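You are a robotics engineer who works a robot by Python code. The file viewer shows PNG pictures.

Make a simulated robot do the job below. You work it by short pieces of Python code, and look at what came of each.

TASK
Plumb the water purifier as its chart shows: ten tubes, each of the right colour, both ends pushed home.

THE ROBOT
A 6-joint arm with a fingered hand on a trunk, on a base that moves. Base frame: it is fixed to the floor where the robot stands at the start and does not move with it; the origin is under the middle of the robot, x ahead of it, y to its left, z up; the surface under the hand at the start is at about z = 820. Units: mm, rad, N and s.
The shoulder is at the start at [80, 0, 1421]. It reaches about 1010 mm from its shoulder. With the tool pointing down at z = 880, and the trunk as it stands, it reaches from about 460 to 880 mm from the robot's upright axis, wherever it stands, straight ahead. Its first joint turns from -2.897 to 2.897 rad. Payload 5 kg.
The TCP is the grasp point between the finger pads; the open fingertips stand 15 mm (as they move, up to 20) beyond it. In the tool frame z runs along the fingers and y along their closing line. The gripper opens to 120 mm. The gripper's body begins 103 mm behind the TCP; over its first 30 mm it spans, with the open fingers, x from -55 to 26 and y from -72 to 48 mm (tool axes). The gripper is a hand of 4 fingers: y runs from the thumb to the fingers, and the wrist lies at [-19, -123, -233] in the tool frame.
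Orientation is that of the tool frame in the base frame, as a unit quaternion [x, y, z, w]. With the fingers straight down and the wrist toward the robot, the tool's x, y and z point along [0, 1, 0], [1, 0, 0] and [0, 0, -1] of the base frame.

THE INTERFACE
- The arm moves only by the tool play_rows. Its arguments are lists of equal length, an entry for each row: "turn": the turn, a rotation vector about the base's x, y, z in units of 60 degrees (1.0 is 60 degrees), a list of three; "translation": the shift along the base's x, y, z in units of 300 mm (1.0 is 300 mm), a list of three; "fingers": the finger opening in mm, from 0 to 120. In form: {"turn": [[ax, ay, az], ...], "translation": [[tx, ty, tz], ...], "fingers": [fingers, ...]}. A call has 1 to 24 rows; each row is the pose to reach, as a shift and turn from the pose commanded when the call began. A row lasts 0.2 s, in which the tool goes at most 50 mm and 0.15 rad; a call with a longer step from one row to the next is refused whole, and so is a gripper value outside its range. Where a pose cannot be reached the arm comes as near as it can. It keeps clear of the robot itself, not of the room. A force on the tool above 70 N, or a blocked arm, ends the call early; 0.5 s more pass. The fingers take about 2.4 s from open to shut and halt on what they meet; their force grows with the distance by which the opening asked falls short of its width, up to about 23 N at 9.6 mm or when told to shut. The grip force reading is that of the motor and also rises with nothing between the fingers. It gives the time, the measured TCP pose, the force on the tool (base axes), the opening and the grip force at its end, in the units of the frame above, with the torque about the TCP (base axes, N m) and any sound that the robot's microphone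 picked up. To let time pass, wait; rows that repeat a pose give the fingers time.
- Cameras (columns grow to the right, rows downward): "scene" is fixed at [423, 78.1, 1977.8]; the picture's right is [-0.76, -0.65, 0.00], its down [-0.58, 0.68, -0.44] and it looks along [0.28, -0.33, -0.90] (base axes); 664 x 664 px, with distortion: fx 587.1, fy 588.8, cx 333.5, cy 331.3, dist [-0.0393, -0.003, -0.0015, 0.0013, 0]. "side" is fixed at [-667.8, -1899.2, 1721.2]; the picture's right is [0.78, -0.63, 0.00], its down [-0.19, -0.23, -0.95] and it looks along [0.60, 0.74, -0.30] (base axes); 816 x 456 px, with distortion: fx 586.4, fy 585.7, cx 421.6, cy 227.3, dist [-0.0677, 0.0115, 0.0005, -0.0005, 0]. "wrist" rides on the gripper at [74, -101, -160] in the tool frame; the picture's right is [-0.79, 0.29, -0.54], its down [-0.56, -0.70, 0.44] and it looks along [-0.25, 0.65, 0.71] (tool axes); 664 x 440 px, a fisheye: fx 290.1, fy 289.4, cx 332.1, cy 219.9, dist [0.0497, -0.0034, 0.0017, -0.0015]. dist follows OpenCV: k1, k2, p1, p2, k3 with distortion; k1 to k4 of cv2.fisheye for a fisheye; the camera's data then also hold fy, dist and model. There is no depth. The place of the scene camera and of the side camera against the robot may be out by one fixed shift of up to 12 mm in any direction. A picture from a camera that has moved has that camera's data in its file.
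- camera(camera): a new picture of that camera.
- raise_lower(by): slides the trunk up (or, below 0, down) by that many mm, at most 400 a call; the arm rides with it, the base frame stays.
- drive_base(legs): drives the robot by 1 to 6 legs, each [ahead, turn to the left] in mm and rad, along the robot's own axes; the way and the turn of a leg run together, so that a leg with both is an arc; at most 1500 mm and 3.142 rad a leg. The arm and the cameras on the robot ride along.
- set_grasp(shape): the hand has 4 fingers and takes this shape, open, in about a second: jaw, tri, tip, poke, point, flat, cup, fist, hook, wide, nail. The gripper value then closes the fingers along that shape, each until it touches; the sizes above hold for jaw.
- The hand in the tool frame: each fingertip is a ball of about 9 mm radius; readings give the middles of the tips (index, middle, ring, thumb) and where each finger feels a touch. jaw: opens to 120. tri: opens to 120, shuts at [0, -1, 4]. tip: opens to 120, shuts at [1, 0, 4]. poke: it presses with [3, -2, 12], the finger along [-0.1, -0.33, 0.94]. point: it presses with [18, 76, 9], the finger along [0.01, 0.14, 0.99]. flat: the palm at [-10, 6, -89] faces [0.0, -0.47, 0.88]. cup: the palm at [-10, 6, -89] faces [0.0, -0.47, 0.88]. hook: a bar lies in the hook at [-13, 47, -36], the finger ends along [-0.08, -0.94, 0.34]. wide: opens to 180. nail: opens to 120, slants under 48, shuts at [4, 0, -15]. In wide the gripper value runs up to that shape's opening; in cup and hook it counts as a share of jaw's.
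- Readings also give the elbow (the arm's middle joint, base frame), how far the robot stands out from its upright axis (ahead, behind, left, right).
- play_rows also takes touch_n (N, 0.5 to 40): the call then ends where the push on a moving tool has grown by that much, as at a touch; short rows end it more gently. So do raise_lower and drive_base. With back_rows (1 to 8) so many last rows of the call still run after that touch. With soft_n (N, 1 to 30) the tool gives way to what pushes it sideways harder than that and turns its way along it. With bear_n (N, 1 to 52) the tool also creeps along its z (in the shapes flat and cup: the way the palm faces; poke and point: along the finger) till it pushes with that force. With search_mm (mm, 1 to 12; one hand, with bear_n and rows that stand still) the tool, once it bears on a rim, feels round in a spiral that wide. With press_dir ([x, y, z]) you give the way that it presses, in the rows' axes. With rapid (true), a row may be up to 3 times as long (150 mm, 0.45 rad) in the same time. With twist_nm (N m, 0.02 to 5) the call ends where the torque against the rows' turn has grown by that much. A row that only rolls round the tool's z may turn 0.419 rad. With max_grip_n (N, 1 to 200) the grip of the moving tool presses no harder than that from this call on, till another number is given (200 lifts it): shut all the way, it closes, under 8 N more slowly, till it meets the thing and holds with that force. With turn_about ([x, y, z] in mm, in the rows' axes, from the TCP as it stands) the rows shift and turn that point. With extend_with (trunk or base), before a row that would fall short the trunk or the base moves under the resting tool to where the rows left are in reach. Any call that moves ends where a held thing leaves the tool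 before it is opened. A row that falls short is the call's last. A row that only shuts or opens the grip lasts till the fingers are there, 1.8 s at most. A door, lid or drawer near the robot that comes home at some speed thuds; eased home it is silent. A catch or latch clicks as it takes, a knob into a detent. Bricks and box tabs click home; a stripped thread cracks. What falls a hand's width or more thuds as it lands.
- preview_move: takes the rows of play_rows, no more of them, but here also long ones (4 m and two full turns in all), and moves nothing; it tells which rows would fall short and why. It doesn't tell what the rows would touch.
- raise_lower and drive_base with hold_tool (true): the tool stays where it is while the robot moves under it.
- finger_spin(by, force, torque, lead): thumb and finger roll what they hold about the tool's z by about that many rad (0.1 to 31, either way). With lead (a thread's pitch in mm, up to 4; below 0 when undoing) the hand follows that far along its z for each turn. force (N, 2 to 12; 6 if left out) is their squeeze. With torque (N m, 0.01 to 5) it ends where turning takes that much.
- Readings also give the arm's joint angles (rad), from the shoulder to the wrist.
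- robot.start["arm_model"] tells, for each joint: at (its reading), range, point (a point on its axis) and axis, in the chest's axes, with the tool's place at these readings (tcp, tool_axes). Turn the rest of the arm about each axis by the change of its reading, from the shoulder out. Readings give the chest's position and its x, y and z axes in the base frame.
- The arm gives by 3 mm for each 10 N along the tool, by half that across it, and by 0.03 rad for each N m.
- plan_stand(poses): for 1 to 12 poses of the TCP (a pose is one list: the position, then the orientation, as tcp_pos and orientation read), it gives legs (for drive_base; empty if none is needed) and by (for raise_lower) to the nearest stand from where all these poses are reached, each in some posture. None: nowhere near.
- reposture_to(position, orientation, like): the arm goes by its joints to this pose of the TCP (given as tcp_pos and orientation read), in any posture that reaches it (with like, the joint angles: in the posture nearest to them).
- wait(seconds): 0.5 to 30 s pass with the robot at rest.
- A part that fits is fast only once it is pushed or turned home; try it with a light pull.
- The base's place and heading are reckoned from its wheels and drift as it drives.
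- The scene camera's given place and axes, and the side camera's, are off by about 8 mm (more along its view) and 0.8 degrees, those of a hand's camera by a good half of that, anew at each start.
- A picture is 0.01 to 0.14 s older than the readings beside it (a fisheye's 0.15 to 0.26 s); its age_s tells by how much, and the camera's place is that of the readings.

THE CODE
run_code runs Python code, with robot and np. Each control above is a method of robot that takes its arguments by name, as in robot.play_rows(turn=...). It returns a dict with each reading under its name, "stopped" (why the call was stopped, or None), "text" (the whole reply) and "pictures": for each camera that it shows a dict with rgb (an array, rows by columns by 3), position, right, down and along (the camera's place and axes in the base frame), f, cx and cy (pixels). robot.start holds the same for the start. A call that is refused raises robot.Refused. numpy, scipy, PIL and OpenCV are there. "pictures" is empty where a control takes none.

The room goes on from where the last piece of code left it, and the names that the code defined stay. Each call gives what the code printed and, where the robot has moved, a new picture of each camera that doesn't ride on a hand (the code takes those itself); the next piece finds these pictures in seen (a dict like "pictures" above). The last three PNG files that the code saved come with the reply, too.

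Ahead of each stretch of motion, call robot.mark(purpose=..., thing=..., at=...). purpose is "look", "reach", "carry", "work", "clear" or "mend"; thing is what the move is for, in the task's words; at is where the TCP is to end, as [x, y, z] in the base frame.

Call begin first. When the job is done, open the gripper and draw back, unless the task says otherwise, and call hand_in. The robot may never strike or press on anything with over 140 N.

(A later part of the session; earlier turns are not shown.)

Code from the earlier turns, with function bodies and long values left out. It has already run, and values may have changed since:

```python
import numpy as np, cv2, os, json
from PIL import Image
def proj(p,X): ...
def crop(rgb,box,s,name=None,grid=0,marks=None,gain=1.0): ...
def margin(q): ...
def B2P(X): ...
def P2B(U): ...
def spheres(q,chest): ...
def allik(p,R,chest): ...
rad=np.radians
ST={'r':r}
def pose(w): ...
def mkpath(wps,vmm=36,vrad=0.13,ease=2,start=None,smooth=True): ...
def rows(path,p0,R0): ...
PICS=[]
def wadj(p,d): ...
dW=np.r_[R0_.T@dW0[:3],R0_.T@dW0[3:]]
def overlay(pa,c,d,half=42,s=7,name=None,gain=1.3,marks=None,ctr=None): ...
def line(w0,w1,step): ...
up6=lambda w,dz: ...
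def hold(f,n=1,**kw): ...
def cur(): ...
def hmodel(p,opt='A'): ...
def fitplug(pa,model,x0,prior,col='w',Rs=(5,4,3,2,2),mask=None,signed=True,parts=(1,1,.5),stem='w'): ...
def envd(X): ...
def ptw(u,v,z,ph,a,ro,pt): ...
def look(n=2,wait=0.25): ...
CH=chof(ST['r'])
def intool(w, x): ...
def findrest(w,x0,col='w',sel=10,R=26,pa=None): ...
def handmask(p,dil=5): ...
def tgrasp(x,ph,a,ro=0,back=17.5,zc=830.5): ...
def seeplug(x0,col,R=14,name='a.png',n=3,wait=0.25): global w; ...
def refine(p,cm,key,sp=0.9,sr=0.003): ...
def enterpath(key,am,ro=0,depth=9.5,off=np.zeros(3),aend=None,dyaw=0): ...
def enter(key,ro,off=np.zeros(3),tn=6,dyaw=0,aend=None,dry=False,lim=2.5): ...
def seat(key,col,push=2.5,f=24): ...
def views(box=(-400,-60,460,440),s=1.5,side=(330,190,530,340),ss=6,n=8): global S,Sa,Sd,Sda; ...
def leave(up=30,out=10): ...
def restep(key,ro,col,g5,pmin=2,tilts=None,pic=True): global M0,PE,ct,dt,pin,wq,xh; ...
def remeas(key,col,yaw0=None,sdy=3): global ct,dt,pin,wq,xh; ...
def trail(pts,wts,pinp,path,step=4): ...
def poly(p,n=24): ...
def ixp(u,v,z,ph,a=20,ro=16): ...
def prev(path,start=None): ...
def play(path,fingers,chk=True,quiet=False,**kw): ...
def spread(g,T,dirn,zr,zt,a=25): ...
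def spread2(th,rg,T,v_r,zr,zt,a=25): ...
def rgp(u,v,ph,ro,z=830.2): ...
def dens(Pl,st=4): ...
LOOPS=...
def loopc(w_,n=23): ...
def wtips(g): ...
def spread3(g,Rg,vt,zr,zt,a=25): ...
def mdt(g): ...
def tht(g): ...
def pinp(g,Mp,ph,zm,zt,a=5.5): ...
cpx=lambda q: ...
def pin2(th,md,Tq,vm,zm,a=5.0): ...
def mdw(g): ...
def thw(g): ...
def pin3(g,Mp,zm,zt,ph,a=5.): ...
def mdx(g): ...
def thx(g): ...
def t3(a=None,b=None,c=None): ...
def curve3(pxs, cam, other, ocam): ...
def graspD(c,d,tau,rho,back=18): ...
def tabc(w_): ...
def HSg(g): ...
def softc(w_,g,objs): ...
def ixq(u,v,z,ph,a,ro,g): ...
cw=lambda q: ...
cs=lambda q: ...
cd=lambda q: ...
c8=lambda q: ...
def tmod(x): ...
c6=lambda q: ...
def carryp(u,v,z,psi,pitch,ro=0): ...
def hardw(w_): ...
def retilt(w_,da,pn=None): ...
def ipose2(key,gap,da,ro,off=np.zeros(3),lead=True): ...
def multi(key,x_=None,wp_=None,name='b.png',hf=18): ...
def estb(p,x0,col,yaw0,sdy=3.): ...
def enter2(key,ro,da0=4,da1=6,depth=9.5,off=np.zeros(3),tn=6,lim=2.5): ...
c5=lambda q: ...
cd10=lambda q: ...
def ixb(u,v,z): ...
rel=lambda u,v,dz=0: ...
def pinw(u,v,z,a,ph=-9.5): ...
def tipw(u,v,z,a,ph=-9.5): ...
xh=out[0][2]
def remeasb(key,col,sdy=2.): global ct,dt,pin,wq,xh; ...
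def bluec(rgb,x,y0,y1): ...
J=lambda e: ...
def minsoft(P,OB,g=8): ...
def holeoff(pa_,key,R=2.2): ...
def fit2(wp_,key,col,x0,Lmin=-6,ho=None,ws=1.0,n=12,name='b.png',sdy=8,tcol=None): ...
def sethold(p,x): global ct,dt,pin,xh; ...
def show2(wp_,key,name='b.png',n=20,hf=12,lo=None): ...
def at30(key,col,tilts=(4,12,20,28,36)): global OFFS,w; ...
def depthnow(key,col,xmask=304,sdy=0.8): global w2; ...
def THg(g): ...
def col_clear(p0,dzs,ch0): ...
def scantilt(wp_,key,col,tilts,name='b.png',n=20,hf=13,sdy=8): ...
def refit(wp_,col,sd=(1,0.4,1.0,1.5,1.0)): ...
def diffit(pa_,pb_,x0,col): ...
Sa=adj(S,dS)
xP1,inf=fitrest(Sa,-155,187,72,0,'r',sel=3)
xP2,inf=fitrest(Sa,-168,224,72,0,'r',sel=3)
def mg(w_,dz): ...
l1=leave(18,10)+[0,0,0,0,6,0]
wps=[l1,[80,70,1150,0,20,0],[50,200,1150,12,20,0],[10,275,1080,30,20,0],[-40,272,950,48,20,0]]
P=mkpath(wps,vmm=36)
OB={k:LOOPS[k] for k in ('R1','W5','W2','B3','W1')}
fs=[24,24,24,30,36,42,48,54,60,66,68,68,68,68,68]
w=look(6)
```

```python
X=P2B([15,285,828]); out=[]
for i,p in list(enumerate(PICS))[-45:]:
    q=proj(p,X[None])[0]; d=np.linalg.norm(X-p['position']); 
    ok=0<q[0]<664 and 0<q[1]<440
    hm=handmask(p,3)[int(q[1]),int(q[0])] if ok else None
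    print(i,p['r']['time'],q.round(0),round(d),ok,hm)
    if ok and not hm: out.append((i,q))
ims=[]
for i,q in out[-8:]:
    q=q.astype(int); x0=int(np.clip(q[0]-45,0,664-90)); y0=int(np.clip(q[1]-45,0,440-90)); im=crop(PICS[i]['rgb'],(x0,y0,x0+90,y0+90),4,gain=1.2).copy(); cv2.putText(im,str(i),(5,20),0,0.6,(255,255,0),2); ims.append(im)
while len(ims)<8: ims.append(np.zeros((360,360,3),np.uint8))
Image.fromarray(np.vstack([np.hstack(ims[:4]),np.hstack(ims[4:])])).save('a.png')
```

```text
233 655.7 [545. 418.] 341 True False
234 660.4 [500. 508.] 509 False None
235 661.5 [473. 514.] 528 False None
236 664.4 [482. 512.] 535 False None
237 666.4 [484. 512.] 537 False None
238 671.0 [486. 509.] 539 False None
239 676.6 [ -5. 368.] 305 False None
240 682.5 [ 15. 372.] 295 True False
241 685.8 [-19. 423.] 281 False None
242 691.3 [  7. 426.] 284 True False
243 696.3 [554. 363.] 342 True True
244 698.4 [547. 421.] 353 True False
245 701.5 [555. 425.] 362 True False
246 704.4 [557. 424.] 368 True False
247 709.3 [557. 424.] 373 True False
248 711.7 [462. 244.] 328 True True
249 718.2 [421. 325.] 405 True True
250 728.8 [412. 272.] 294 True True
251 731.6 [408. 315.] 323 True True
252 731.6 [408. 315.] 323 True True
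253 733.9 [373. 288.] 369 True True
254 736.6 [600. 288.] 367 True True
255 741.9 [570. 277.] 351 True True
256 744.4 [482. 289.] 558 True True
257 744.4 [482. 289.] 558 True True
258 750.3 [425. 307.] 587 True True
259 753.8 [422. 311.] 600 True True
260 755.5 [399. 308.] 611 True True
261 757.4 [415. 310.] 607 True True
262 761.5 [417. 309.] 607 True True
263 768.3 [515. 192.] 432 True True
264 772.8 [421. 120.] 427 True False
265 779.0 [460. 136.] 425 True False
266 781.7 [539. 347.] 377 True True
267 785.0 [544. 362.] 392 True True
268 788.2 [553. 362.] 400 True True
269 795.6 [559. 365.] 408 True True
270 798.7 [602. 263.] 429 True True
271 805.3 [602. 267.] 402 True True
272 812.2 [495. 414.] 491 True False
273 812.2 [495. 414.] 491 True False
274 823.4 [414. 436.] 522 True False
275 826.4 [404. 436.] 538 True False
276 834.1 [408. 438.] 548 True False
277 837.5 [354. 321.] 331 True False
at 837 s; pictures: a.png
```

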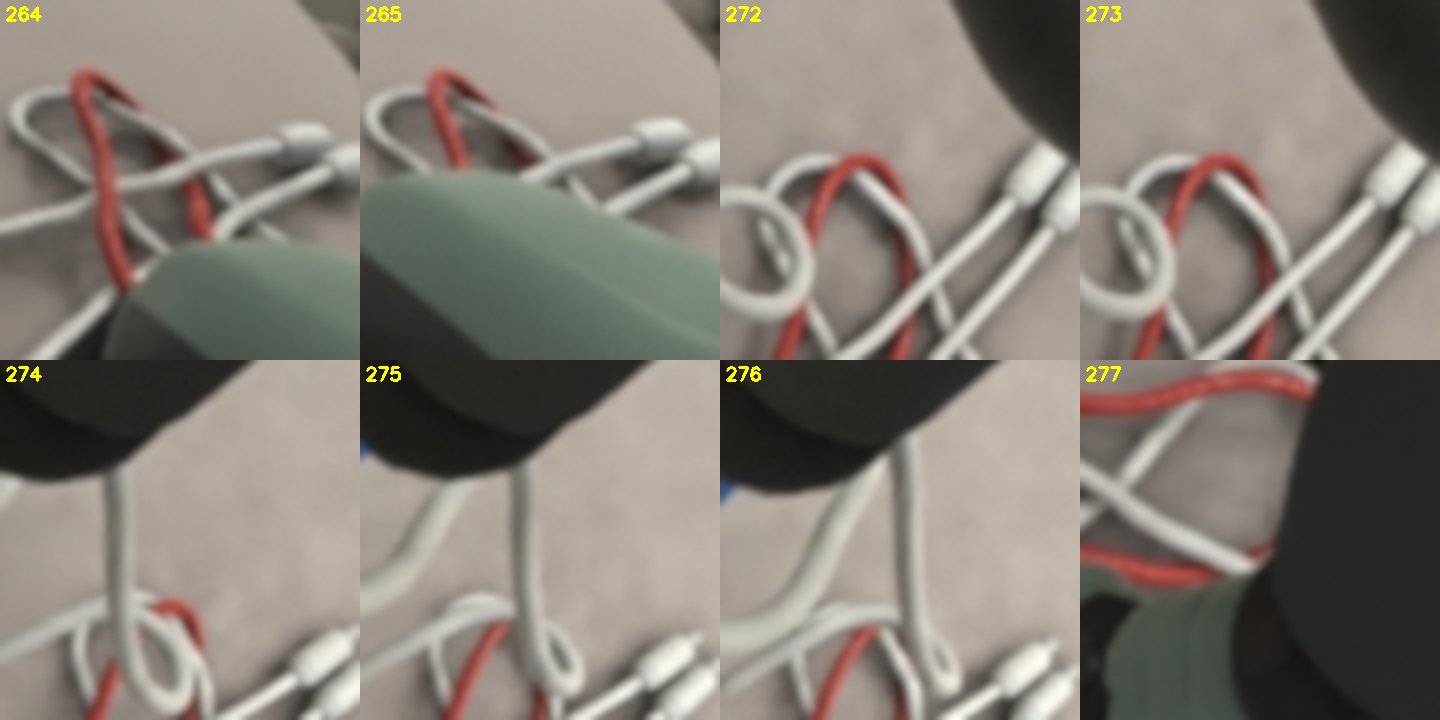

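```python
x1=findrest(w,xP1,col='r',R=8,sel=3); x2=findrest(w,xP2,col='r',R=8,sel=3); print(x1.round(1),x2.round(1))
d=np.array([-np.sin(rad(xP1[3])),-np.cos(rad(xP1[3]))]); n_=np.array([d[1],-d[0]]); print(d,n_)
th=np.array([0.4,-44.4,0.9]); pt=lambda back,n:xP1[:2]-back*d+n*n_
ph=xP1[3]-8
T0=ptw(*pt(29,20.5),856,ph,22,-2,th); T1=ptw(*pt(29,20.5),833.8,ph,22,-2,th); T2=ptw(*pt(27,60),833.8,ph,22,-2,th)
P=mkpath([[T0[0]+15,T0[1]+10,915,ph-3,22,-1],T0],vmm=30)
for w_ in list(P)+[T1,T2]: print(w_.round(0),softc(w_,68,OB),mg(w_,72))
```

```text
plug [-155.4  185.8  827.5   73.     0.5] score 26.2 0.46 63.0
plug [-168.5  223.9  827.3   72.    -0.5] score 25.9 0.37 64.0
[-155.4  185.8  827.5   73.     0.5] [-168.5  223.9  827.3   72.    -0.5]
[-0.95 -0.3 ] [-0.3   0.95]
[-45. 265. 947.  49.  20.  -0.] R1:74(16) W5:45(15) W2:137(15) B3:126(15) W1:158(15) tab 116 hard 179  0.41j2
[-54. 252. 941.  51.  20.  -0.] R1:57(16) W5:39(15) W2:135(15) B3:127(15) W1:156(15) tab 109 hard 172  0.46j2
[-68. 232. 930.  54.  21.  -1.] R1:33(15) W5:37(15) W2:136(15) B3:119(15) W1:156(15) tab 98 hard 161  0.53j2
[-82. 213. 917.  57.  21.  -1.] R1:12(15) W5:35(15) W2:134(9) B3:116(15) W1:159(15) tab 85 hard 148  0.60j2
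[-94. 197. 901.  60.  22.  -1.] R1:2(9) W5:31(15) W2:137(9) B3:119(15) W1:159(11) tab 69 hard 132  0.69j2
[-106.  183.  882.   63.   22.   -2.] R1:-9(9) W5:29(15) W2:147(10) B3:126(10) W1:158(11) tab 49 hard 112  0.78j2
[-112.  177.  866.   64.   22.   -2.] R1:3(9) W5:33(15) W2:158(10) B3:130(10) W1:158(11) tab 34 hard 97  0.84j2
[-114.  175.  858.   65.   22.   -2.] R1:11(9) W5:36(15) W2:164(10) B3:134(10) W1:159(11) tab 25 hard 89  0.87j2
[-114.  175.  836.   65.   22.   -2.] R1:30(7) W5:46(10) W2:180(10) B3:146(10) W1:160(11) tab 3 hard 66  0.94j2
[-128.  212.  836.   65.   22.   -2.] R1:47(9) W5:77(15) W2:204(10) B3:178(9) W1:191(11) tab 3 hard 66  0.85j2
at 837 s; pictures: none, as the robot has not moved
```

```python
T0=ptw(*pt(29,20),851,ph,22,-2,th); T1=ptw(*pt(29,20),833.8,ph,22,-2,th)
P=mkpath([[-85,250,880,58,22,-1],T0+[4,18,3,0,0,0],T0],vmm=30)
print(minsoft(P,OB,68)); assert minsoft(P,OB,68)>8
robot.mark(purpose='reach',thing='red tube',at=P2B(T1[:3]).tolist())
r=play(P,68)
w=look(3); t,Rm=pose(w['true']); T=np.array(w['r']['fingertips']); print('tips',[B2P(t+Rm@x).round(1) for x in T[[0,3]]],'want',pt(29,20))
x1=findrest(w,xP1,col='r',R=8,sel=3)
Image.fromarray(crop(w['rgb'],(220,200,420,400),4,gain=1.3)).save('a.png')
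```

```text
15
rows 8 ik True margin (0.42, 2, 0) hard (83.5, 11, 'table', 7) fingers (36.9, 14, 'table', 7) dq 0.09 q_end [ 0.14 -0.07  1.67  0.   -0.83  0.57]
t839.5 at [-114.   174.5  853.5   64.2   21.5   -1.6] F [-0.6  0.3  0.5] gap 69.1 grip 0.0 tips [0.4, 42.7, 1.7] [-1.9, -43.8, 1.3] {'stops so far': '1, the hardest at 90 N'}
true [-115.1  175.3  853.5   64.2   21.6   -1.6] cmd [-114.3  174.8  853.2   64.6   22.    -2. ] holes 3
tips [array([-97.4, 136.4, 853.2]), array([-132.9,  215.3,  850.3])] want [-133.99  214.55]
plug [-156.6  186.6  827.3   73.6   -0.4] score 27.3 0.69 101.0
at 839 s; pictures: scene, side, a.png
```

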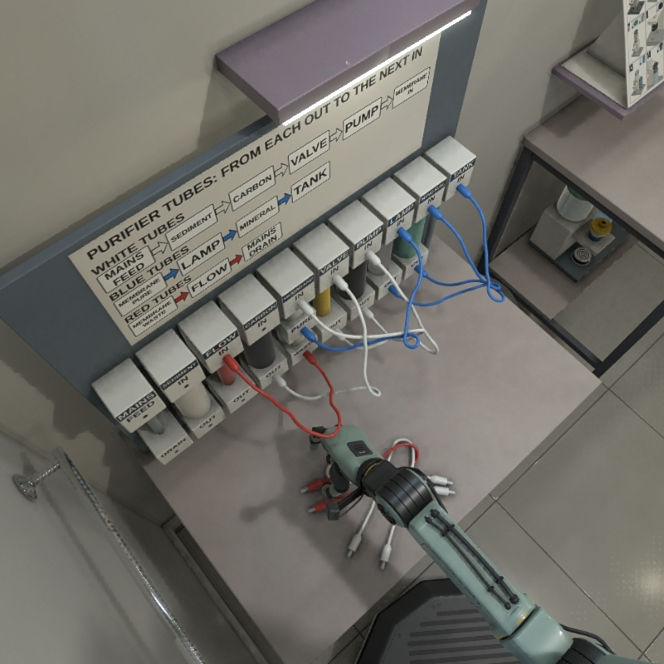

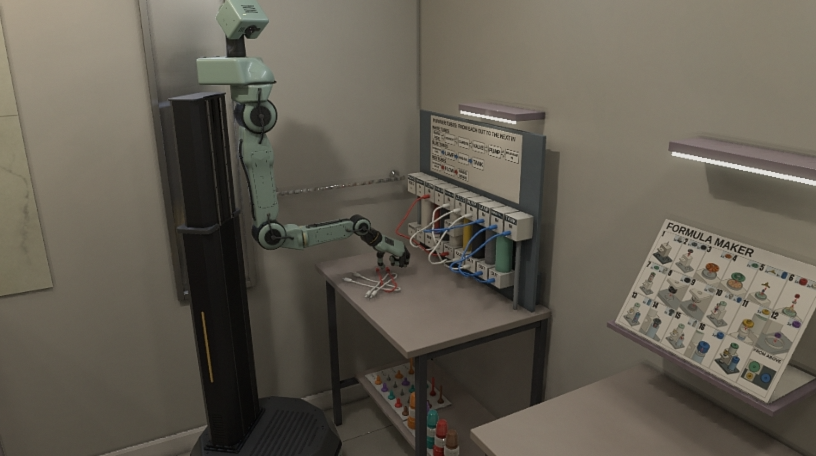

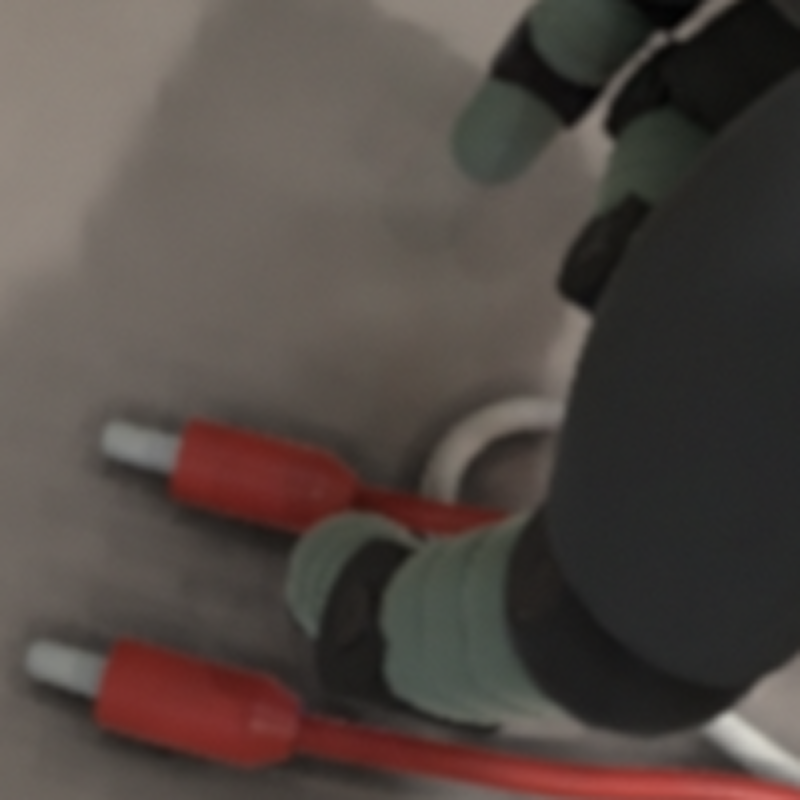

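```python
W3c=dens(np.array([[45,362,827],[0,315,830],[-50,268,829],[-105,212,823.5],[-110,197,823.5],[-104,184,823.5],[-92,179,823.5],[-70,186,823.5],[-45,213,823.5],[-20,255,829],[5,285,829],[58,345,827.]]))
xP1[:2]=[-156,186.6]; xP1[3]=73.2
for a in (22,25,28): print(a,softc(tgrasp(xP1,xP1[3]-8,a),24,{'W3':W3c}))
robot.mark(purpose='work',thing='red tube',at=P2B(T2[:3]).tolist())
r=play(np.r_[line(cur(),T1,6)],68,touch_n=3,chk=False)
if r['stopped']: raise RuntimeError('landed')
r=play(line(T1,T2,10),68,chk=False)
g=tgrasp(xP1,xP1[3]-8,27); H=up6(g,19)
P=mkpath([(T2+H)/2+[0,0,6,0,0,0],H],vmm=8,ease=1); fs=np.linspace(68,26,len(P)+1)[1:].tolist(); print(len(P))
robot.mark(purpose='reach',thing='red tube',at=P2B(g[:3]).tolist())
r=play(P,fs,chk=False)
x=seeplug(xP1,'r',R=10); x2=findrest(w,[-177,255,827.3,80,0],col='r',R=14,sel=3)
Image.fromarray(crop(w['rgb'],(200,180,440,420),4,gain=1.3)).save('b.png')
```

```text
22 W3:5(20) tab -2 hard 44
25 W3:2(20) tab -2 hard 40
28 W3:0(20) tab -2 hard 37
t840.5 at [-114.5  173.1  838.1   64.7   21.6   -1.6] F [-0.4  0.4 -0.1] gap 69.1 grip 0.2 tips [0.4, 42.7, 1.7] [-1.9, -43.8, 1.3] {'stops so far': '1, the hardest at 90 N'}
t841.9 at [-130.4  212.7  838.2   64.7   21.6   -1.8] F [ 0.4 -0.8  0.4] gap 69.1 grip 0.2 tips [0.4, 42.7, 1.7] [-1.9, -43.8, 1.3] {'stops so far': '1, the hardest at 90 N'}
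5
t843.4 at [-142.8  188.2  834.9   65.1   26.8    0.1] F [ 0.4 -0.1  1. ] gap 31.5 grip 0.8 tips [4.2, 22.6, -15.4] [2.8, -24.7, -15.7] {'stops so far': '1, the hardest at 90 N'}
true [-142.8  187.9  834.    65.2   26.8    0.1] cmd [-142.1  188.9  833.7   65.2   27.     0. ] holes 3
tips [array([-130.4,  168.7,  849.6]), array([-149. ,  212.3,  849.3])]
plug [-155.9  185.7  827.3   72.2   -0.9] score 21.7 0.62 78.0
in tool (back,y,h,tilt,yaw) [17.  -0.1 22.2 27.7 -6.9]
plug [-175.7  249.5  827.4   84.2   -2.1] score 24.8 0.65 120.0
at 843 s; pictures: scene, side, a.png, b.png
```

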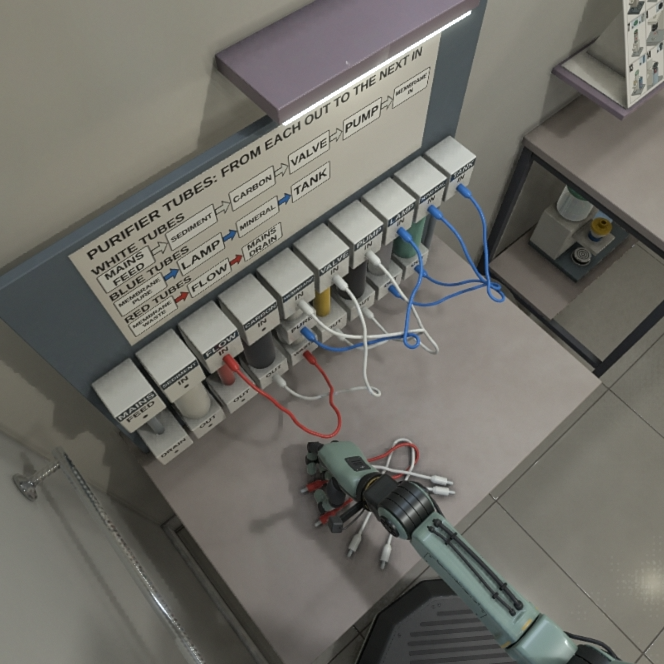

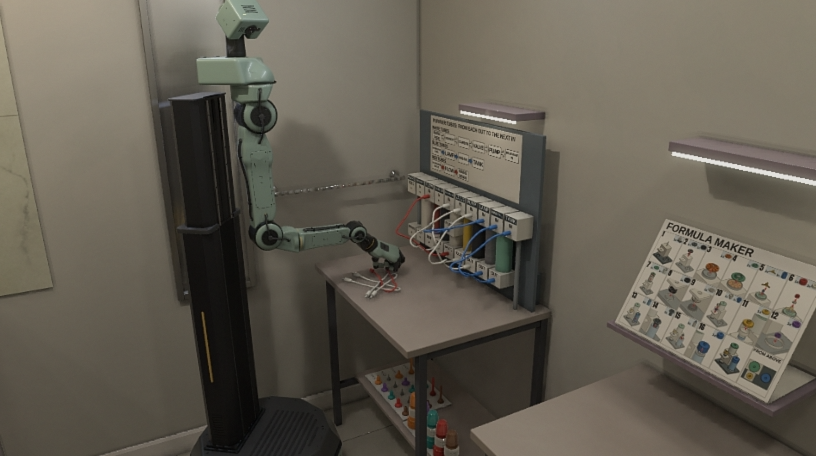

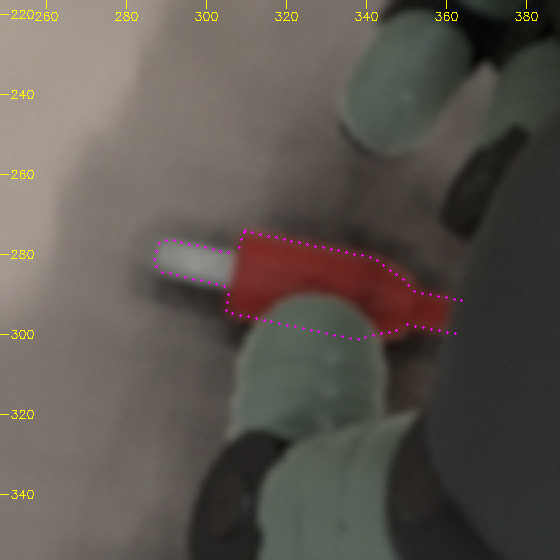

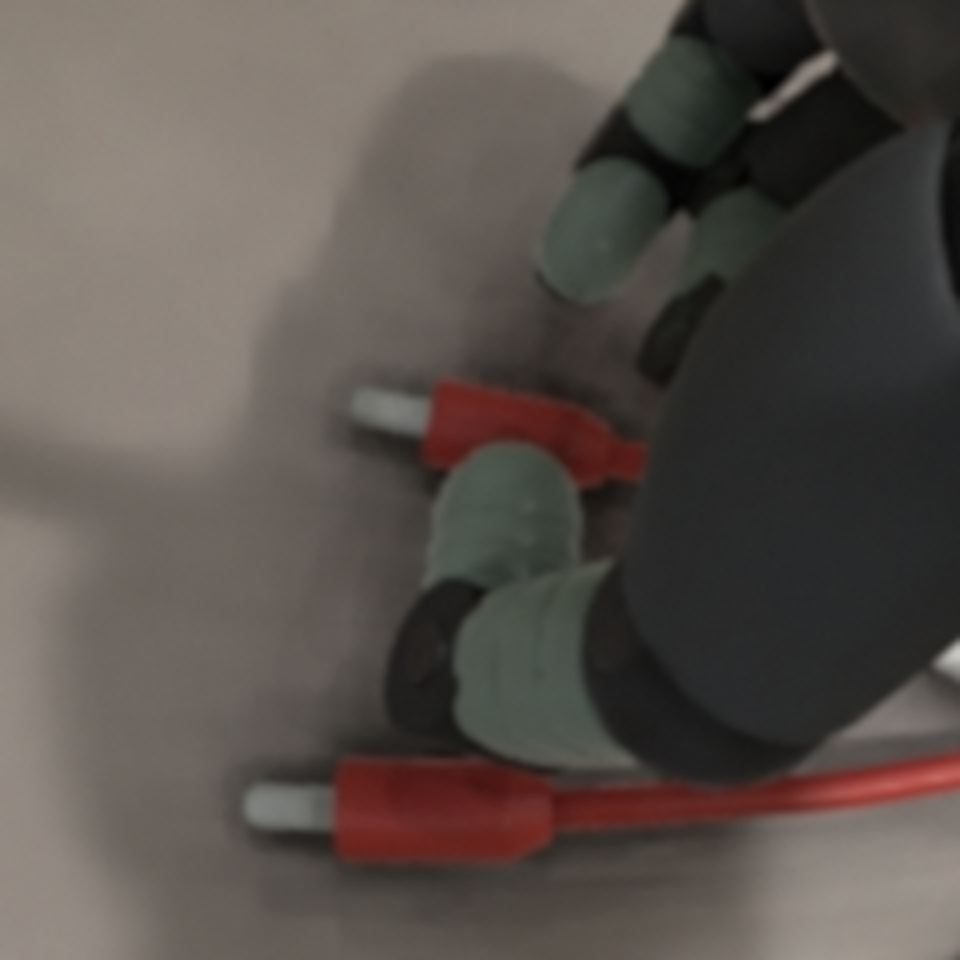

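```python
xg=x.copy(); xg[:2]=(x[:2]+xP1[:2])/2; xg[3]=73; xg[4]=0; xg[2]=827.3
g=tgrasp(xg,65,26.5,0,back=17.5)
r=play(line(cur(),up6(g,-0.5),5),25,touch_n=2.5,chk=False)
zt=B2P(r['tcp_pos'])[2]
if zt>819.5: raise RuntimeError('high')
r=hold(0,1,bear_n=4,press_dir=[0,0,-1],max_grip_n=200); ST['cmd']=None
w=look(3); print(intool(w,xg))
x0=np.array([17.5,0,1.5,27,-7.]); xn,inf=fitplug(wadj(w,dW),hmodel(w),x0,lambda x:1.5*(x-x0)/np.array([3,0.6,2,3,2]),col='r',stem='g',mask=handmask(w,3),Rs=(5,4,3,2,2),parts=(.7,1,0)); print(xn.round(1),inf['rms'],inf['W'])
sethold(w,xn); overlay(wadj(w,dW),*hmodel(w)(xn),name='a.png',half=60,s=5,gain=1.6)
```

```text
t844.6 at [-140.8  189.   816.7   65.    26.8    0. ] F [0.6 0.3 2.8] gap 25.2 grip 0.1 tips [3.8, 22.4, -14.6] [3.3, -22.6, -15.9] {'stops so far': '1, the hardest at 90 N'}
t846.7 at [-142.1  188.9  814.4   64.8   26.6    0. ] F [-0.4 -0.8  3.4] gap 7.0 grip 22.8 tips [4.7, 10.1, -14.9] [3.0, -17.0, -16.4] touch [[3.8, 5.1, -14.5], None, None, [4.0, -9.8, -12.5]] {'stops so far': '1, the hardest at 90 N'}
true [-140.7  189.9  815.    65.    26.5   -0.1] cmd [-142.1  188.9  814.4   64.8   26.6    0. ] holes 3
[19.   0.9  3.5 26.5 -8. ]
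[17.7  0.   0.4 27.4 -7.3] 0.59 75.0
at 847 s; pictures: scene, side, a.png
```

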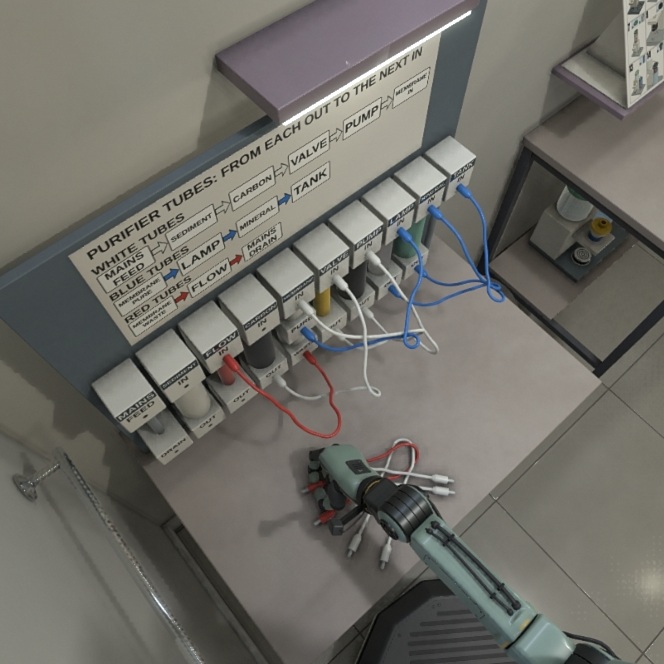

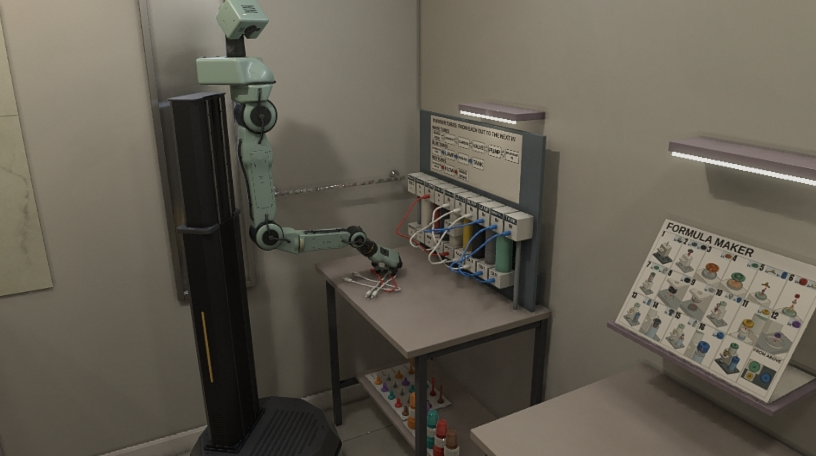

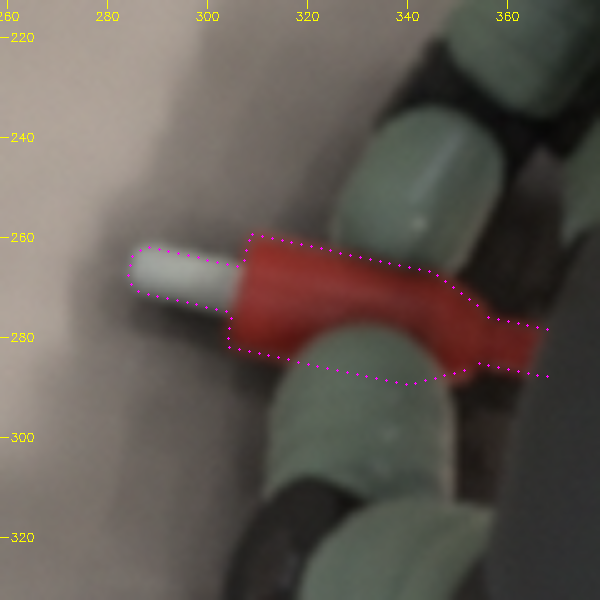

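```python
ST['cmd']=w['true'].copy(); c0=cur()
wps=[up6(c0,25)+[0,3,0,0,3,0],carryp(-140,235,905,72,15),carryp(-85,275,1000,70,30),carryp(20,275,1075,68,38),carryp(95,255,1125,67,40)]
P=mkpath(wps,vmm=28,vrad=0.11)
for w_ in P: print(w_.round(0),softc(w_,8,OB),mg(w_,72))
for w_ in [carryp(100,240,1200,67,42),carryp(90,230,1280,67,42),carryp(90,225,1350,67,42)]: print(w_.round(0),softc(w_,8,OB),mg(w_,72))
```

```text
[-141.  191.  824.   65.   28.   -0.] R1:54(7) W5:75(10) W2:209(9) B3:175(9) W1:187(11) tab 7 hard 46  0.96j2
[-142.  198.  842.   65.   31.   -0.] R1:43(9) W5:75(10) W2:200(9) B3:170(9) W1:187(11) tab 25 hard 60  0.90j2
[-144.  212.  866.   65.   36.   -0.] R1:33(9) W5:78(15) W2:193(9) B3:171(9) W1:192(11) tab 48 hard 76  0.82j2
[-141.  227.  889.   65.   41.   -0.] R1:35(9) W5:83(15) W2:187(9) B3:174(9) W1:195(11) tab 67 hard 92  0.75j2
[-133.  239.  913.   64.   46.   -0.] R1:33(15) W5:85(15) W2:180(9) B3:168(15) W1:195(11) tab 87 hard 109  0.69j2
[-122.  249.  937.   64.   49.   -0.] R1:27(15) W5:85(15) W2:174(9) B3:162(15) W1:195(11) tab 106 hard 126  0.63j2
[-108.  257.  960.   64.   53.    0.] R1:37(15) W5:82(15) W2:163(15) B3:155(15) W1:188(11) tab 126 hard 143  0.59j2
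[-92. 263. 981.  63.  56.   0.] R1:48(16) W5:73(15) W2:150(15) B3:142(10) W1:177(11) tab 145 hard 160  0.55j2
[ -73.  267. 1001.   63.   59.    0.] R1:63(16) W5:65(15) W2:137(15) B3:129(10) W1:166(11) tab 162 hard 175  0.53j2
[ -52.  268. 1020.   62.   61.    0.] R1:84(16) W5:64(15) W2:124(15) B3:110(15) W1:154(11) tab 178 hard 190  0.52j2
[ -29.  268. 1036.   62.   62.    0.] R1:106(16) W5:69(15) W2:112(15) B3:90(15) W1:143(11) tab 193 hard 204  0.51j2
[  -6.  266. 1053.   61.   64.    0.] R1:129(16) W5:75(16) W2:100(15) B3:74(15) W1:134(11) tab 208 hard 218  0.52j2
[  16.  263. 1069.   61.   65.    0.] R1:152(16) W5:82(16) W2:89(15) B3:63(15) W1:123(20) tab 223 hard 232  0.53j2
[  39.  258. 1084.   61.   66.    0.] R1:176(16) W5:92(16) W2:83(15) B3:60(15) W1:115(20) tab 238 hard 246  0.54j2
[  62.  253. 1100.   60.   67.    0.] R1:199(23) W5:103(16) W2:85(15) B3:63(15) W1:111(20) tab 253 hard 258  0.56j2
[  77.  249. 1110.   60.   67.    0.] R1:214(24) W5:111(16) W2:85(16) B3:64(16) W1:111(20) tab 263 hard 254  0.57j4
[  84.  247. 1115.   60.   67.    0.] R1:221(24) W5:116(16) W2:86(16) B3:65(16) W1:112(20) tab 268 hard 253  0.56j4
[  89.  232. 1191.   60.   69.    0.] R1:269(14) W5:160(16) W2:128(20) B3:113(20) W1:151(20) tab 341 hard 244  0.48j2
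[  79.  222. 1271.   60.   69.    0.] R1:325(14) W5:214(16) W2:188(20) B3:181(20) W1:206(20) tab 421 hard 233  0.36j2
[  79.  217. 1341.   60.   69.    0.] R1:373(24) W5:265(20) W2:252(20) B3:248(20) W1:260(20) tab 491 hard 228  0.30j2
at 847 s; pictures: none, as the robot has not moved
```

```python
robot.mark(purpose='carry',thing='red tube',at=P2B(P[-1][:3]).tolist())
r=play(P,0)
w=look(3); 
def heldfit(w,col,sd=(2,0.6,2,8,3)):
    x0=xh.copy(); xn,inf=fitplug(wadj(w,dW),hmodel(w),x0,lambda x:1.5*(x-x0)/np.array(sd),col=col,stem='g',mask=handmask(w,3),Rs=(6,5,4,3,2,2),parts=(.7,1,0)); print('held',xn.round(1),inf['rms'],inf['W'],'gap',w['r']['finger_gap'],'grip',w['r']['grasp_force']); return xn
xn=heldfit(w,'r'); overlay(wadj(w,dW),*hmodel(w)(xn),name='a.png',half=60,s=5,gain=1.3)
views((-400,-60,460,440),s=1.5,side=(320,190,480,320),ss=7,n=8)
```

```text
rows 17 ik True margin (0.52, 2, 9) hard (46.5, 11, 'table', 0) fingers (8.5, 14, 'table', 0) dq 0.15 q_end [ 1.06 -0.    1.98  1.17 -1.44  0.23]
t848.6 at [-129.   239.4  920.2   64.7   46.8    0.6] F [-0.5  0.4 -0.4] gap 6.3 grip 22.5 tips [4.7, 10.1, -14.9] [3.0, -17.0, -16.4] touch [[4.3, 5.5, -13.8], None, None, [3.7, -9.5, -13.0]] {'out of reach, approached as far as the arm can': "row 6 (row 6: the arm would meet the robot's body; short by 17.0 mm and 0.035 rad)", 'stops so far': '1, the hardest at 90 N'}
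Traceback (most recent call last):
  File "code416", line 2, in <module>
    r=play(P,0)
  File "code224", line 8, in play
    if any('out of reach' in k for k in r): ST['cmd']=None; raise RuntimeError('fell short')
                                                            ^^^^^^^^^^^^^^^^^^^^^^^^^^^^^^^^
RuntimeError: fell short
at 849 s; pictures: scene, side
```

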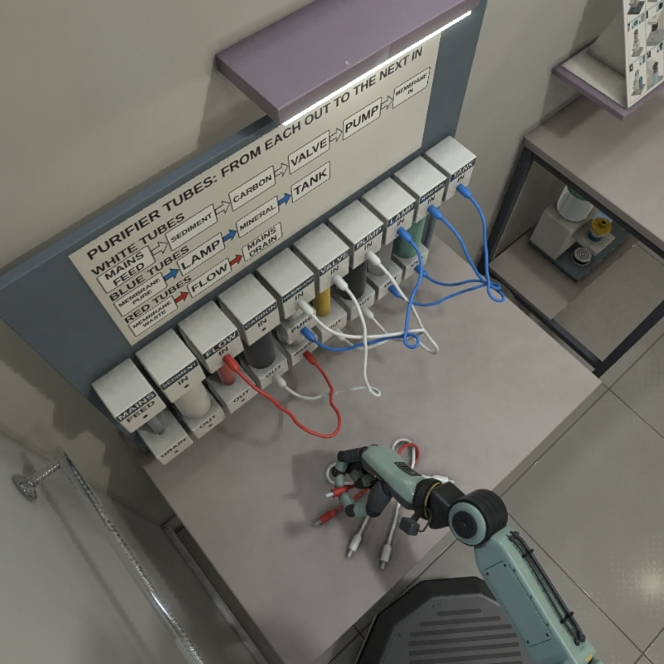

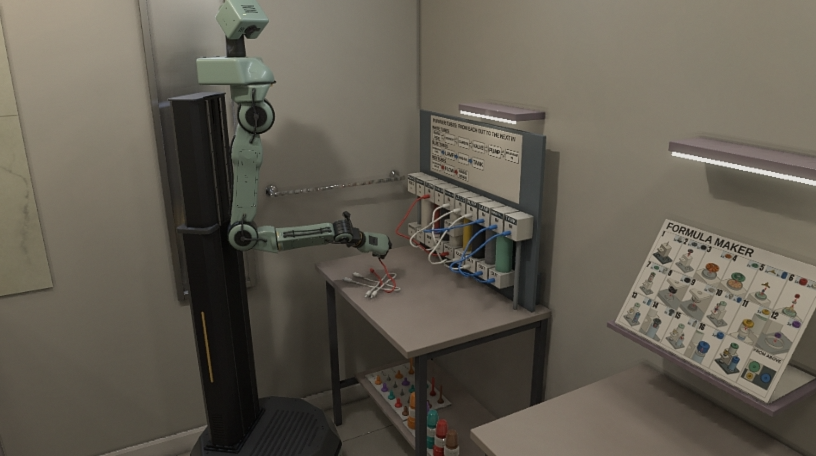

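```python
print(ST['r']['joint angles'],ST['r']['elbow'])
def pv(path):
    path=np.array(path,float); p0,R0=pose(cur()); idx=np.unique(np.linspace(0,len(path)-1,min(24,len(path))).round().astype(int))
    tr,tu=rows(path[idx],p0,R0); r=robot.preview_move(turn=tu,translation=tr,fingers=[ST['f']]*len(idx)); return r['text']
cands={
 'A':[carryp(-100,250,990,70,20),carryp(0,250,1075,68,28),carryp(95,240,1125,67,36)],
 'B':[carryp(-100,255,990,66,14),carryp(0,255,1075,64,20),carryp(95,240,1125,64,30)],
 'C':[carryp(-100,255,990,72,14),carryp(0,255,1075,75,22),carryp(95,240,1125,78,34)],
 'D':[carryp(-100,250,990,72,10),carryp(0,245,1085,72,14),carryp(95,230,1140,72,28)]}
for k,wp in cands.items():
    P=mkpath(wp,vmm=28,vrad=0.11); print(k,len(P),minsoft(P,OB),min(mg(x_,72) for x_ in P),pv(P)[:420])
```

```text
[-0.424, -0.281, 0.0, 1.888, 0.651, -0.812, 0.253] [28.5, -49.6, 1095.0]
A 13 18  0.45j2 would fall short: row 1, 2, 3, 4, 5, 6, 7, 8 (row 1: the arm would meet the robot's body; short by 7.0 mm and 0.0 rad; another posture of the arm reaches the last pose; with extend_with the robot looks for a place from which the rows are in reach)
fingertips at the last pose, as now bent (base frame): [[526.0, -310.0, 1126.0], [482.0, -346.0, 1136.0], [469.0, -358.0, 1120.0], [503.0, -295.0, 1125.0]]
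B 13 20  0.36j2 would fall short: row 1, 2, 3, 4, 5, 6, 7, 8, 9, 10 (row 1: the arm would meet the robot's body; short by 8.0 mm and 0.017 rad; another posture of the arm reaches the last pose; with extend_with the robot looks for a place from which the rows are in reach)
fingertips at the last pose, as now bent (base frame): [[525.0, -310.0, 1126.0], [481.0, -343.0, 1141.0], [466.0, -356.0, 1128.0], [503.0, -294.0, 1125.0]]
C 13 17  0.40j4 would fall short: row 1, 2, 3, 4, 5 (row 1: the arm would meet the robot's body; short by 7.0 mm and 0.017 rad; another posture of the arm reaches the last pose; with extend_with the robot looks for a place from which the rows are in reach)
fingertips at the last pose, as now bent (base frame): [[527.0, -308.0, 1126.0], [491.0, -351.0, 1138.0], [480.0, -366.0, 1122.0], [501.0, -298.0, 1125.0]]
D 13 15  0.37j2 would fall short: row 1 (row 1: the arm would meet the robot's body; short by 3.0 mm and 0.017 rad; another posture of the arm reaches the last pose; with extend_with the robot looks for a place from which the rows are in reach)
fingertips at the last pose, as now bent (base frame): [[536.0, -310.0, 1141.0], [497.0, -348.0, 1158.0], [483.0, -363.0, 1145.0], [512.0, -298.0, 1140.0]]
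at 849 s; pictures: scene, side
```

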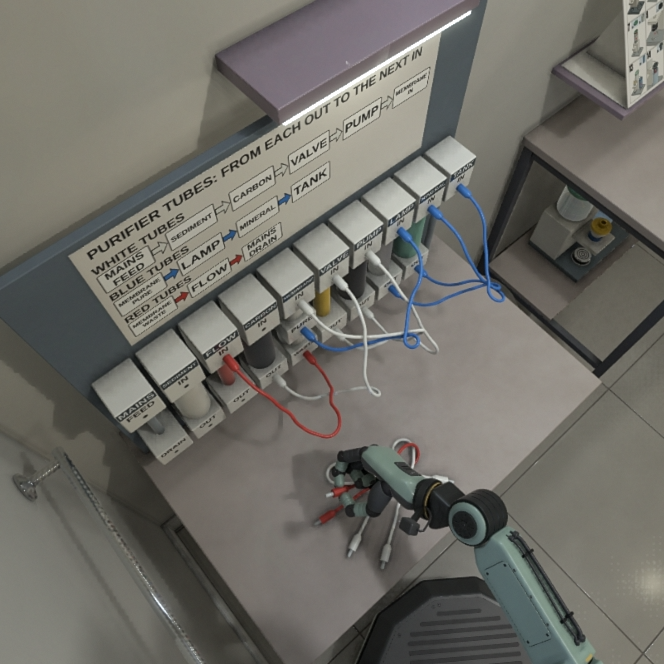

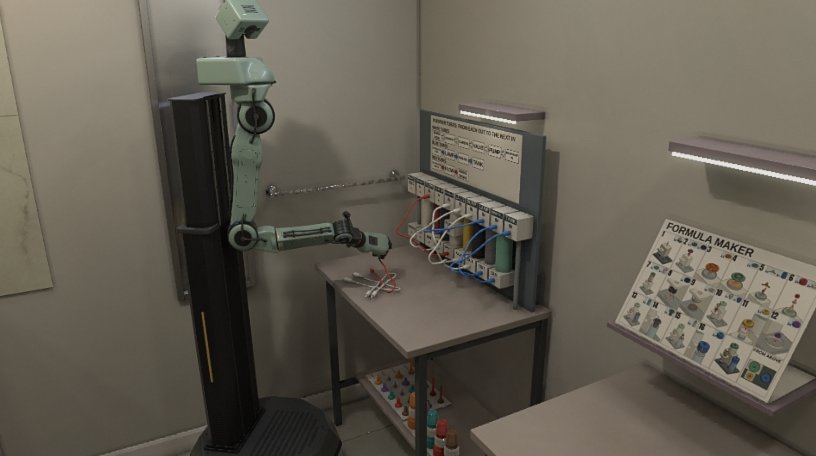

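```python
dzn=lambda:ST['r']['chest position'][2]-CH[2]-1.7
print(dzn(),ST['r']['trunk travel left (down, up)'])
def q2(w_,dz=None):
    q=allik(*pose(np.array(w_,float)),CH+[0,0,dzn() if dz is None else dz]); return q[1]
print(q2(cur()))
cands={
 'D2':[carryp(-125,243,975,74,10),carryp(-50,250,1060,76,12),carryp(30,243,1110,75,20),carryp(95,230,1140,73,32)],
 'E':[carryp(-125,245,975,78,12),carryp(-50,250,1060,82,16),carryp(30,243,1110,80,24),carryp(95,230,1140,76,36)]}
for k,wp in cands.items():
    P=mkpath(wp,vmm=28,vrad=0.11); print(k,len(P),minsoft(P,OB),min(mg(x_,dzn()) for x_ in P),np.round([q2(x_) for x_ in P],2),pv(P)[:220])
for w_ in [carryp(100,230,1200,73,38),carryp(90,225,1280,70,42),carryp(90,225,1350,67,42)]: print(w_.round(0),softc(w_,8,OB),mg(w_,dzn()),q2(w_))
```

```text
73.20000000000009 [-775.0, 65.0]
-0.2773108186606872
D2 14 8  0.37j2 [-0.27 -0.26 -0.24 -0.22 -0.2  -0.17 -0.13 -0.09 -0.05 -0.01  0.04  0.08  0.11  0.12] every row is in reach
fingertips at the last pose, as now bent (base frame): [[536.0, -310.0, 1141.0], [497.0, -350.0, 1154.0], [484.0, -364.0, 1140.0], [512.0, -298.0, 1140.0]]
E 14 8  0.43j4 [-0.27 -0.25 -0.23 -0.2  -0.17 -0.13 -0.1  -0.05 -0.01  0.03  0.07  0.11  0.13  0.14] every row is in reach
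fingertips at the last pose, as now bent (base frame): [[536.0, -310.0, 1141.0], [499.0, -352.0, 1151.0], [488.0, -366.0, 1135.0], [512.0, -299.0, 1140.0]]
[  89.  224. 1190.   66.   65.    0.] R1:268(24) W5:151(16) W2:122(20) B3:109(20) W1:142(20) tab 344 hard 225  0.42j4 0.18273081704104843
[  79.  218. 1271.   63.   69.    0.] R1:325(14) W5:209(20) W2:185(20) B3:179(20) W1:201(20) tab 421 hard 224  0.41j2 0.24810283761580276
[  79.  217. 1341.   60.   69.    0.] R1:373(24) W5:265(20) W2:252(20) B3:248(20) W1:260(20) tab 491 hard 228  0.30j2 0.36474193379505326
at 849 s; pictures: scene, side
```

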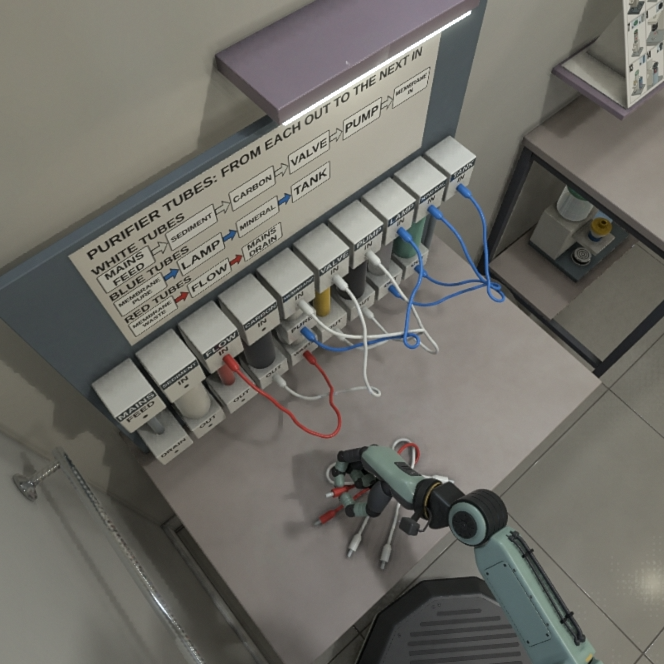

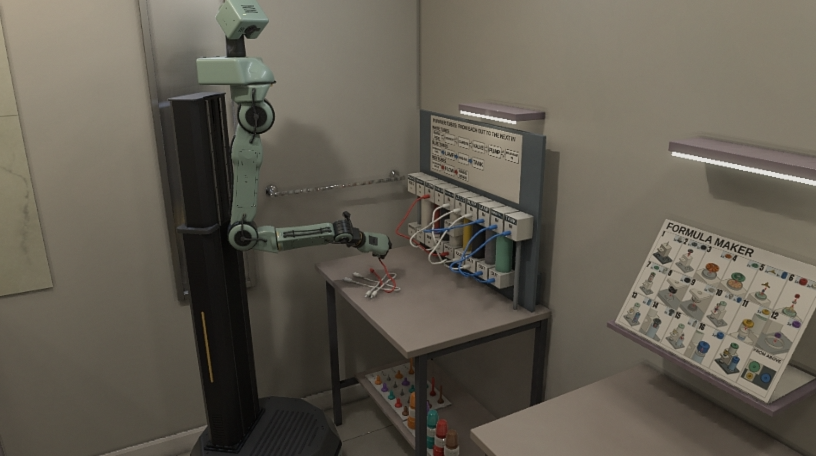

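```python
wp=[carryp(-125,247,975,78,12),carryp(-50,256,1060,82,16),carryp(30,248,1110,80,24),carryp(95,235,1140,76,36)]
P=mkpath(wp,vmm=28,vrad=0.11); t_=pv(P); print(t_[:80],minsoft(P,OB)); assert t_.startswith('every')
robot.mark(purpose='carry',thing='red tube',at=P2B(P[-1][:3]).tolist())
r=play(P,0)
w=look(3); 
def heldfit(w,col,sd=(2,0.6,2,8,3)):
    x0=xh.copy(); xn,inf=fitplug(wadj(w,dW),hmodel(w),x0,lambda x:1.5*(x-x0)/np.array(sd),col=col,stem='g',mask=handmask(w,3),Rs=(6,5,4,3,2,2),parts=(.7,1,0)); print('held',xn.round(1),inf['rms'],inf['W'],'gap',w['r']['finger_gap'],'grip',w['r']['grasp_force']); return xn
xn=heldfit(w,'r'); overlay(wadj(w,dW),*hmodel(w)(xn),name='a.png',half=60,s=5,gain=1.3)
views((-400,-60,460,440),s=1.5,side=(320,190,480,320),ss=7,n=8)
```

```text
every row is in reach
fingertips at the last pose, as now bent (base frame): [[5 9
rows 14 ik True margin (0.43, 4, 12) hard (124.7, 11, 'table', 0) fingers (103.2, 20, 'table', 0) dq 0.12 q_end [ 1.01  0.13  1.9   1.16 -1.57  0.21]
t851.7 at [  84.6  233.1 1131.4   68.6   63.6    0.1] F [ 0.5 -0.2 -0.1] gap 5.8 grip 22.9 tips [4.7, 10.1, -14.9] [1.8, -15.7, -17.6] touch [[2.6, 3.6, -11.8], None, None, [4.0, -9.5, -12.9]] {'stops so far': '1, the hardest at 90 N'}
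true [  85.3  233.1 1130.9   68.6   63.6   -0.2] cmd [  83.9  229.3 1129.5   69.    63.4    0. ] holes 0
held [18.1 -0.2  2.  23.8 -5.2] 0.6 62.0 gap 5.8 grip 22.9
at 855 s; pictures: scene, side, a.png, b.png, c.png
```

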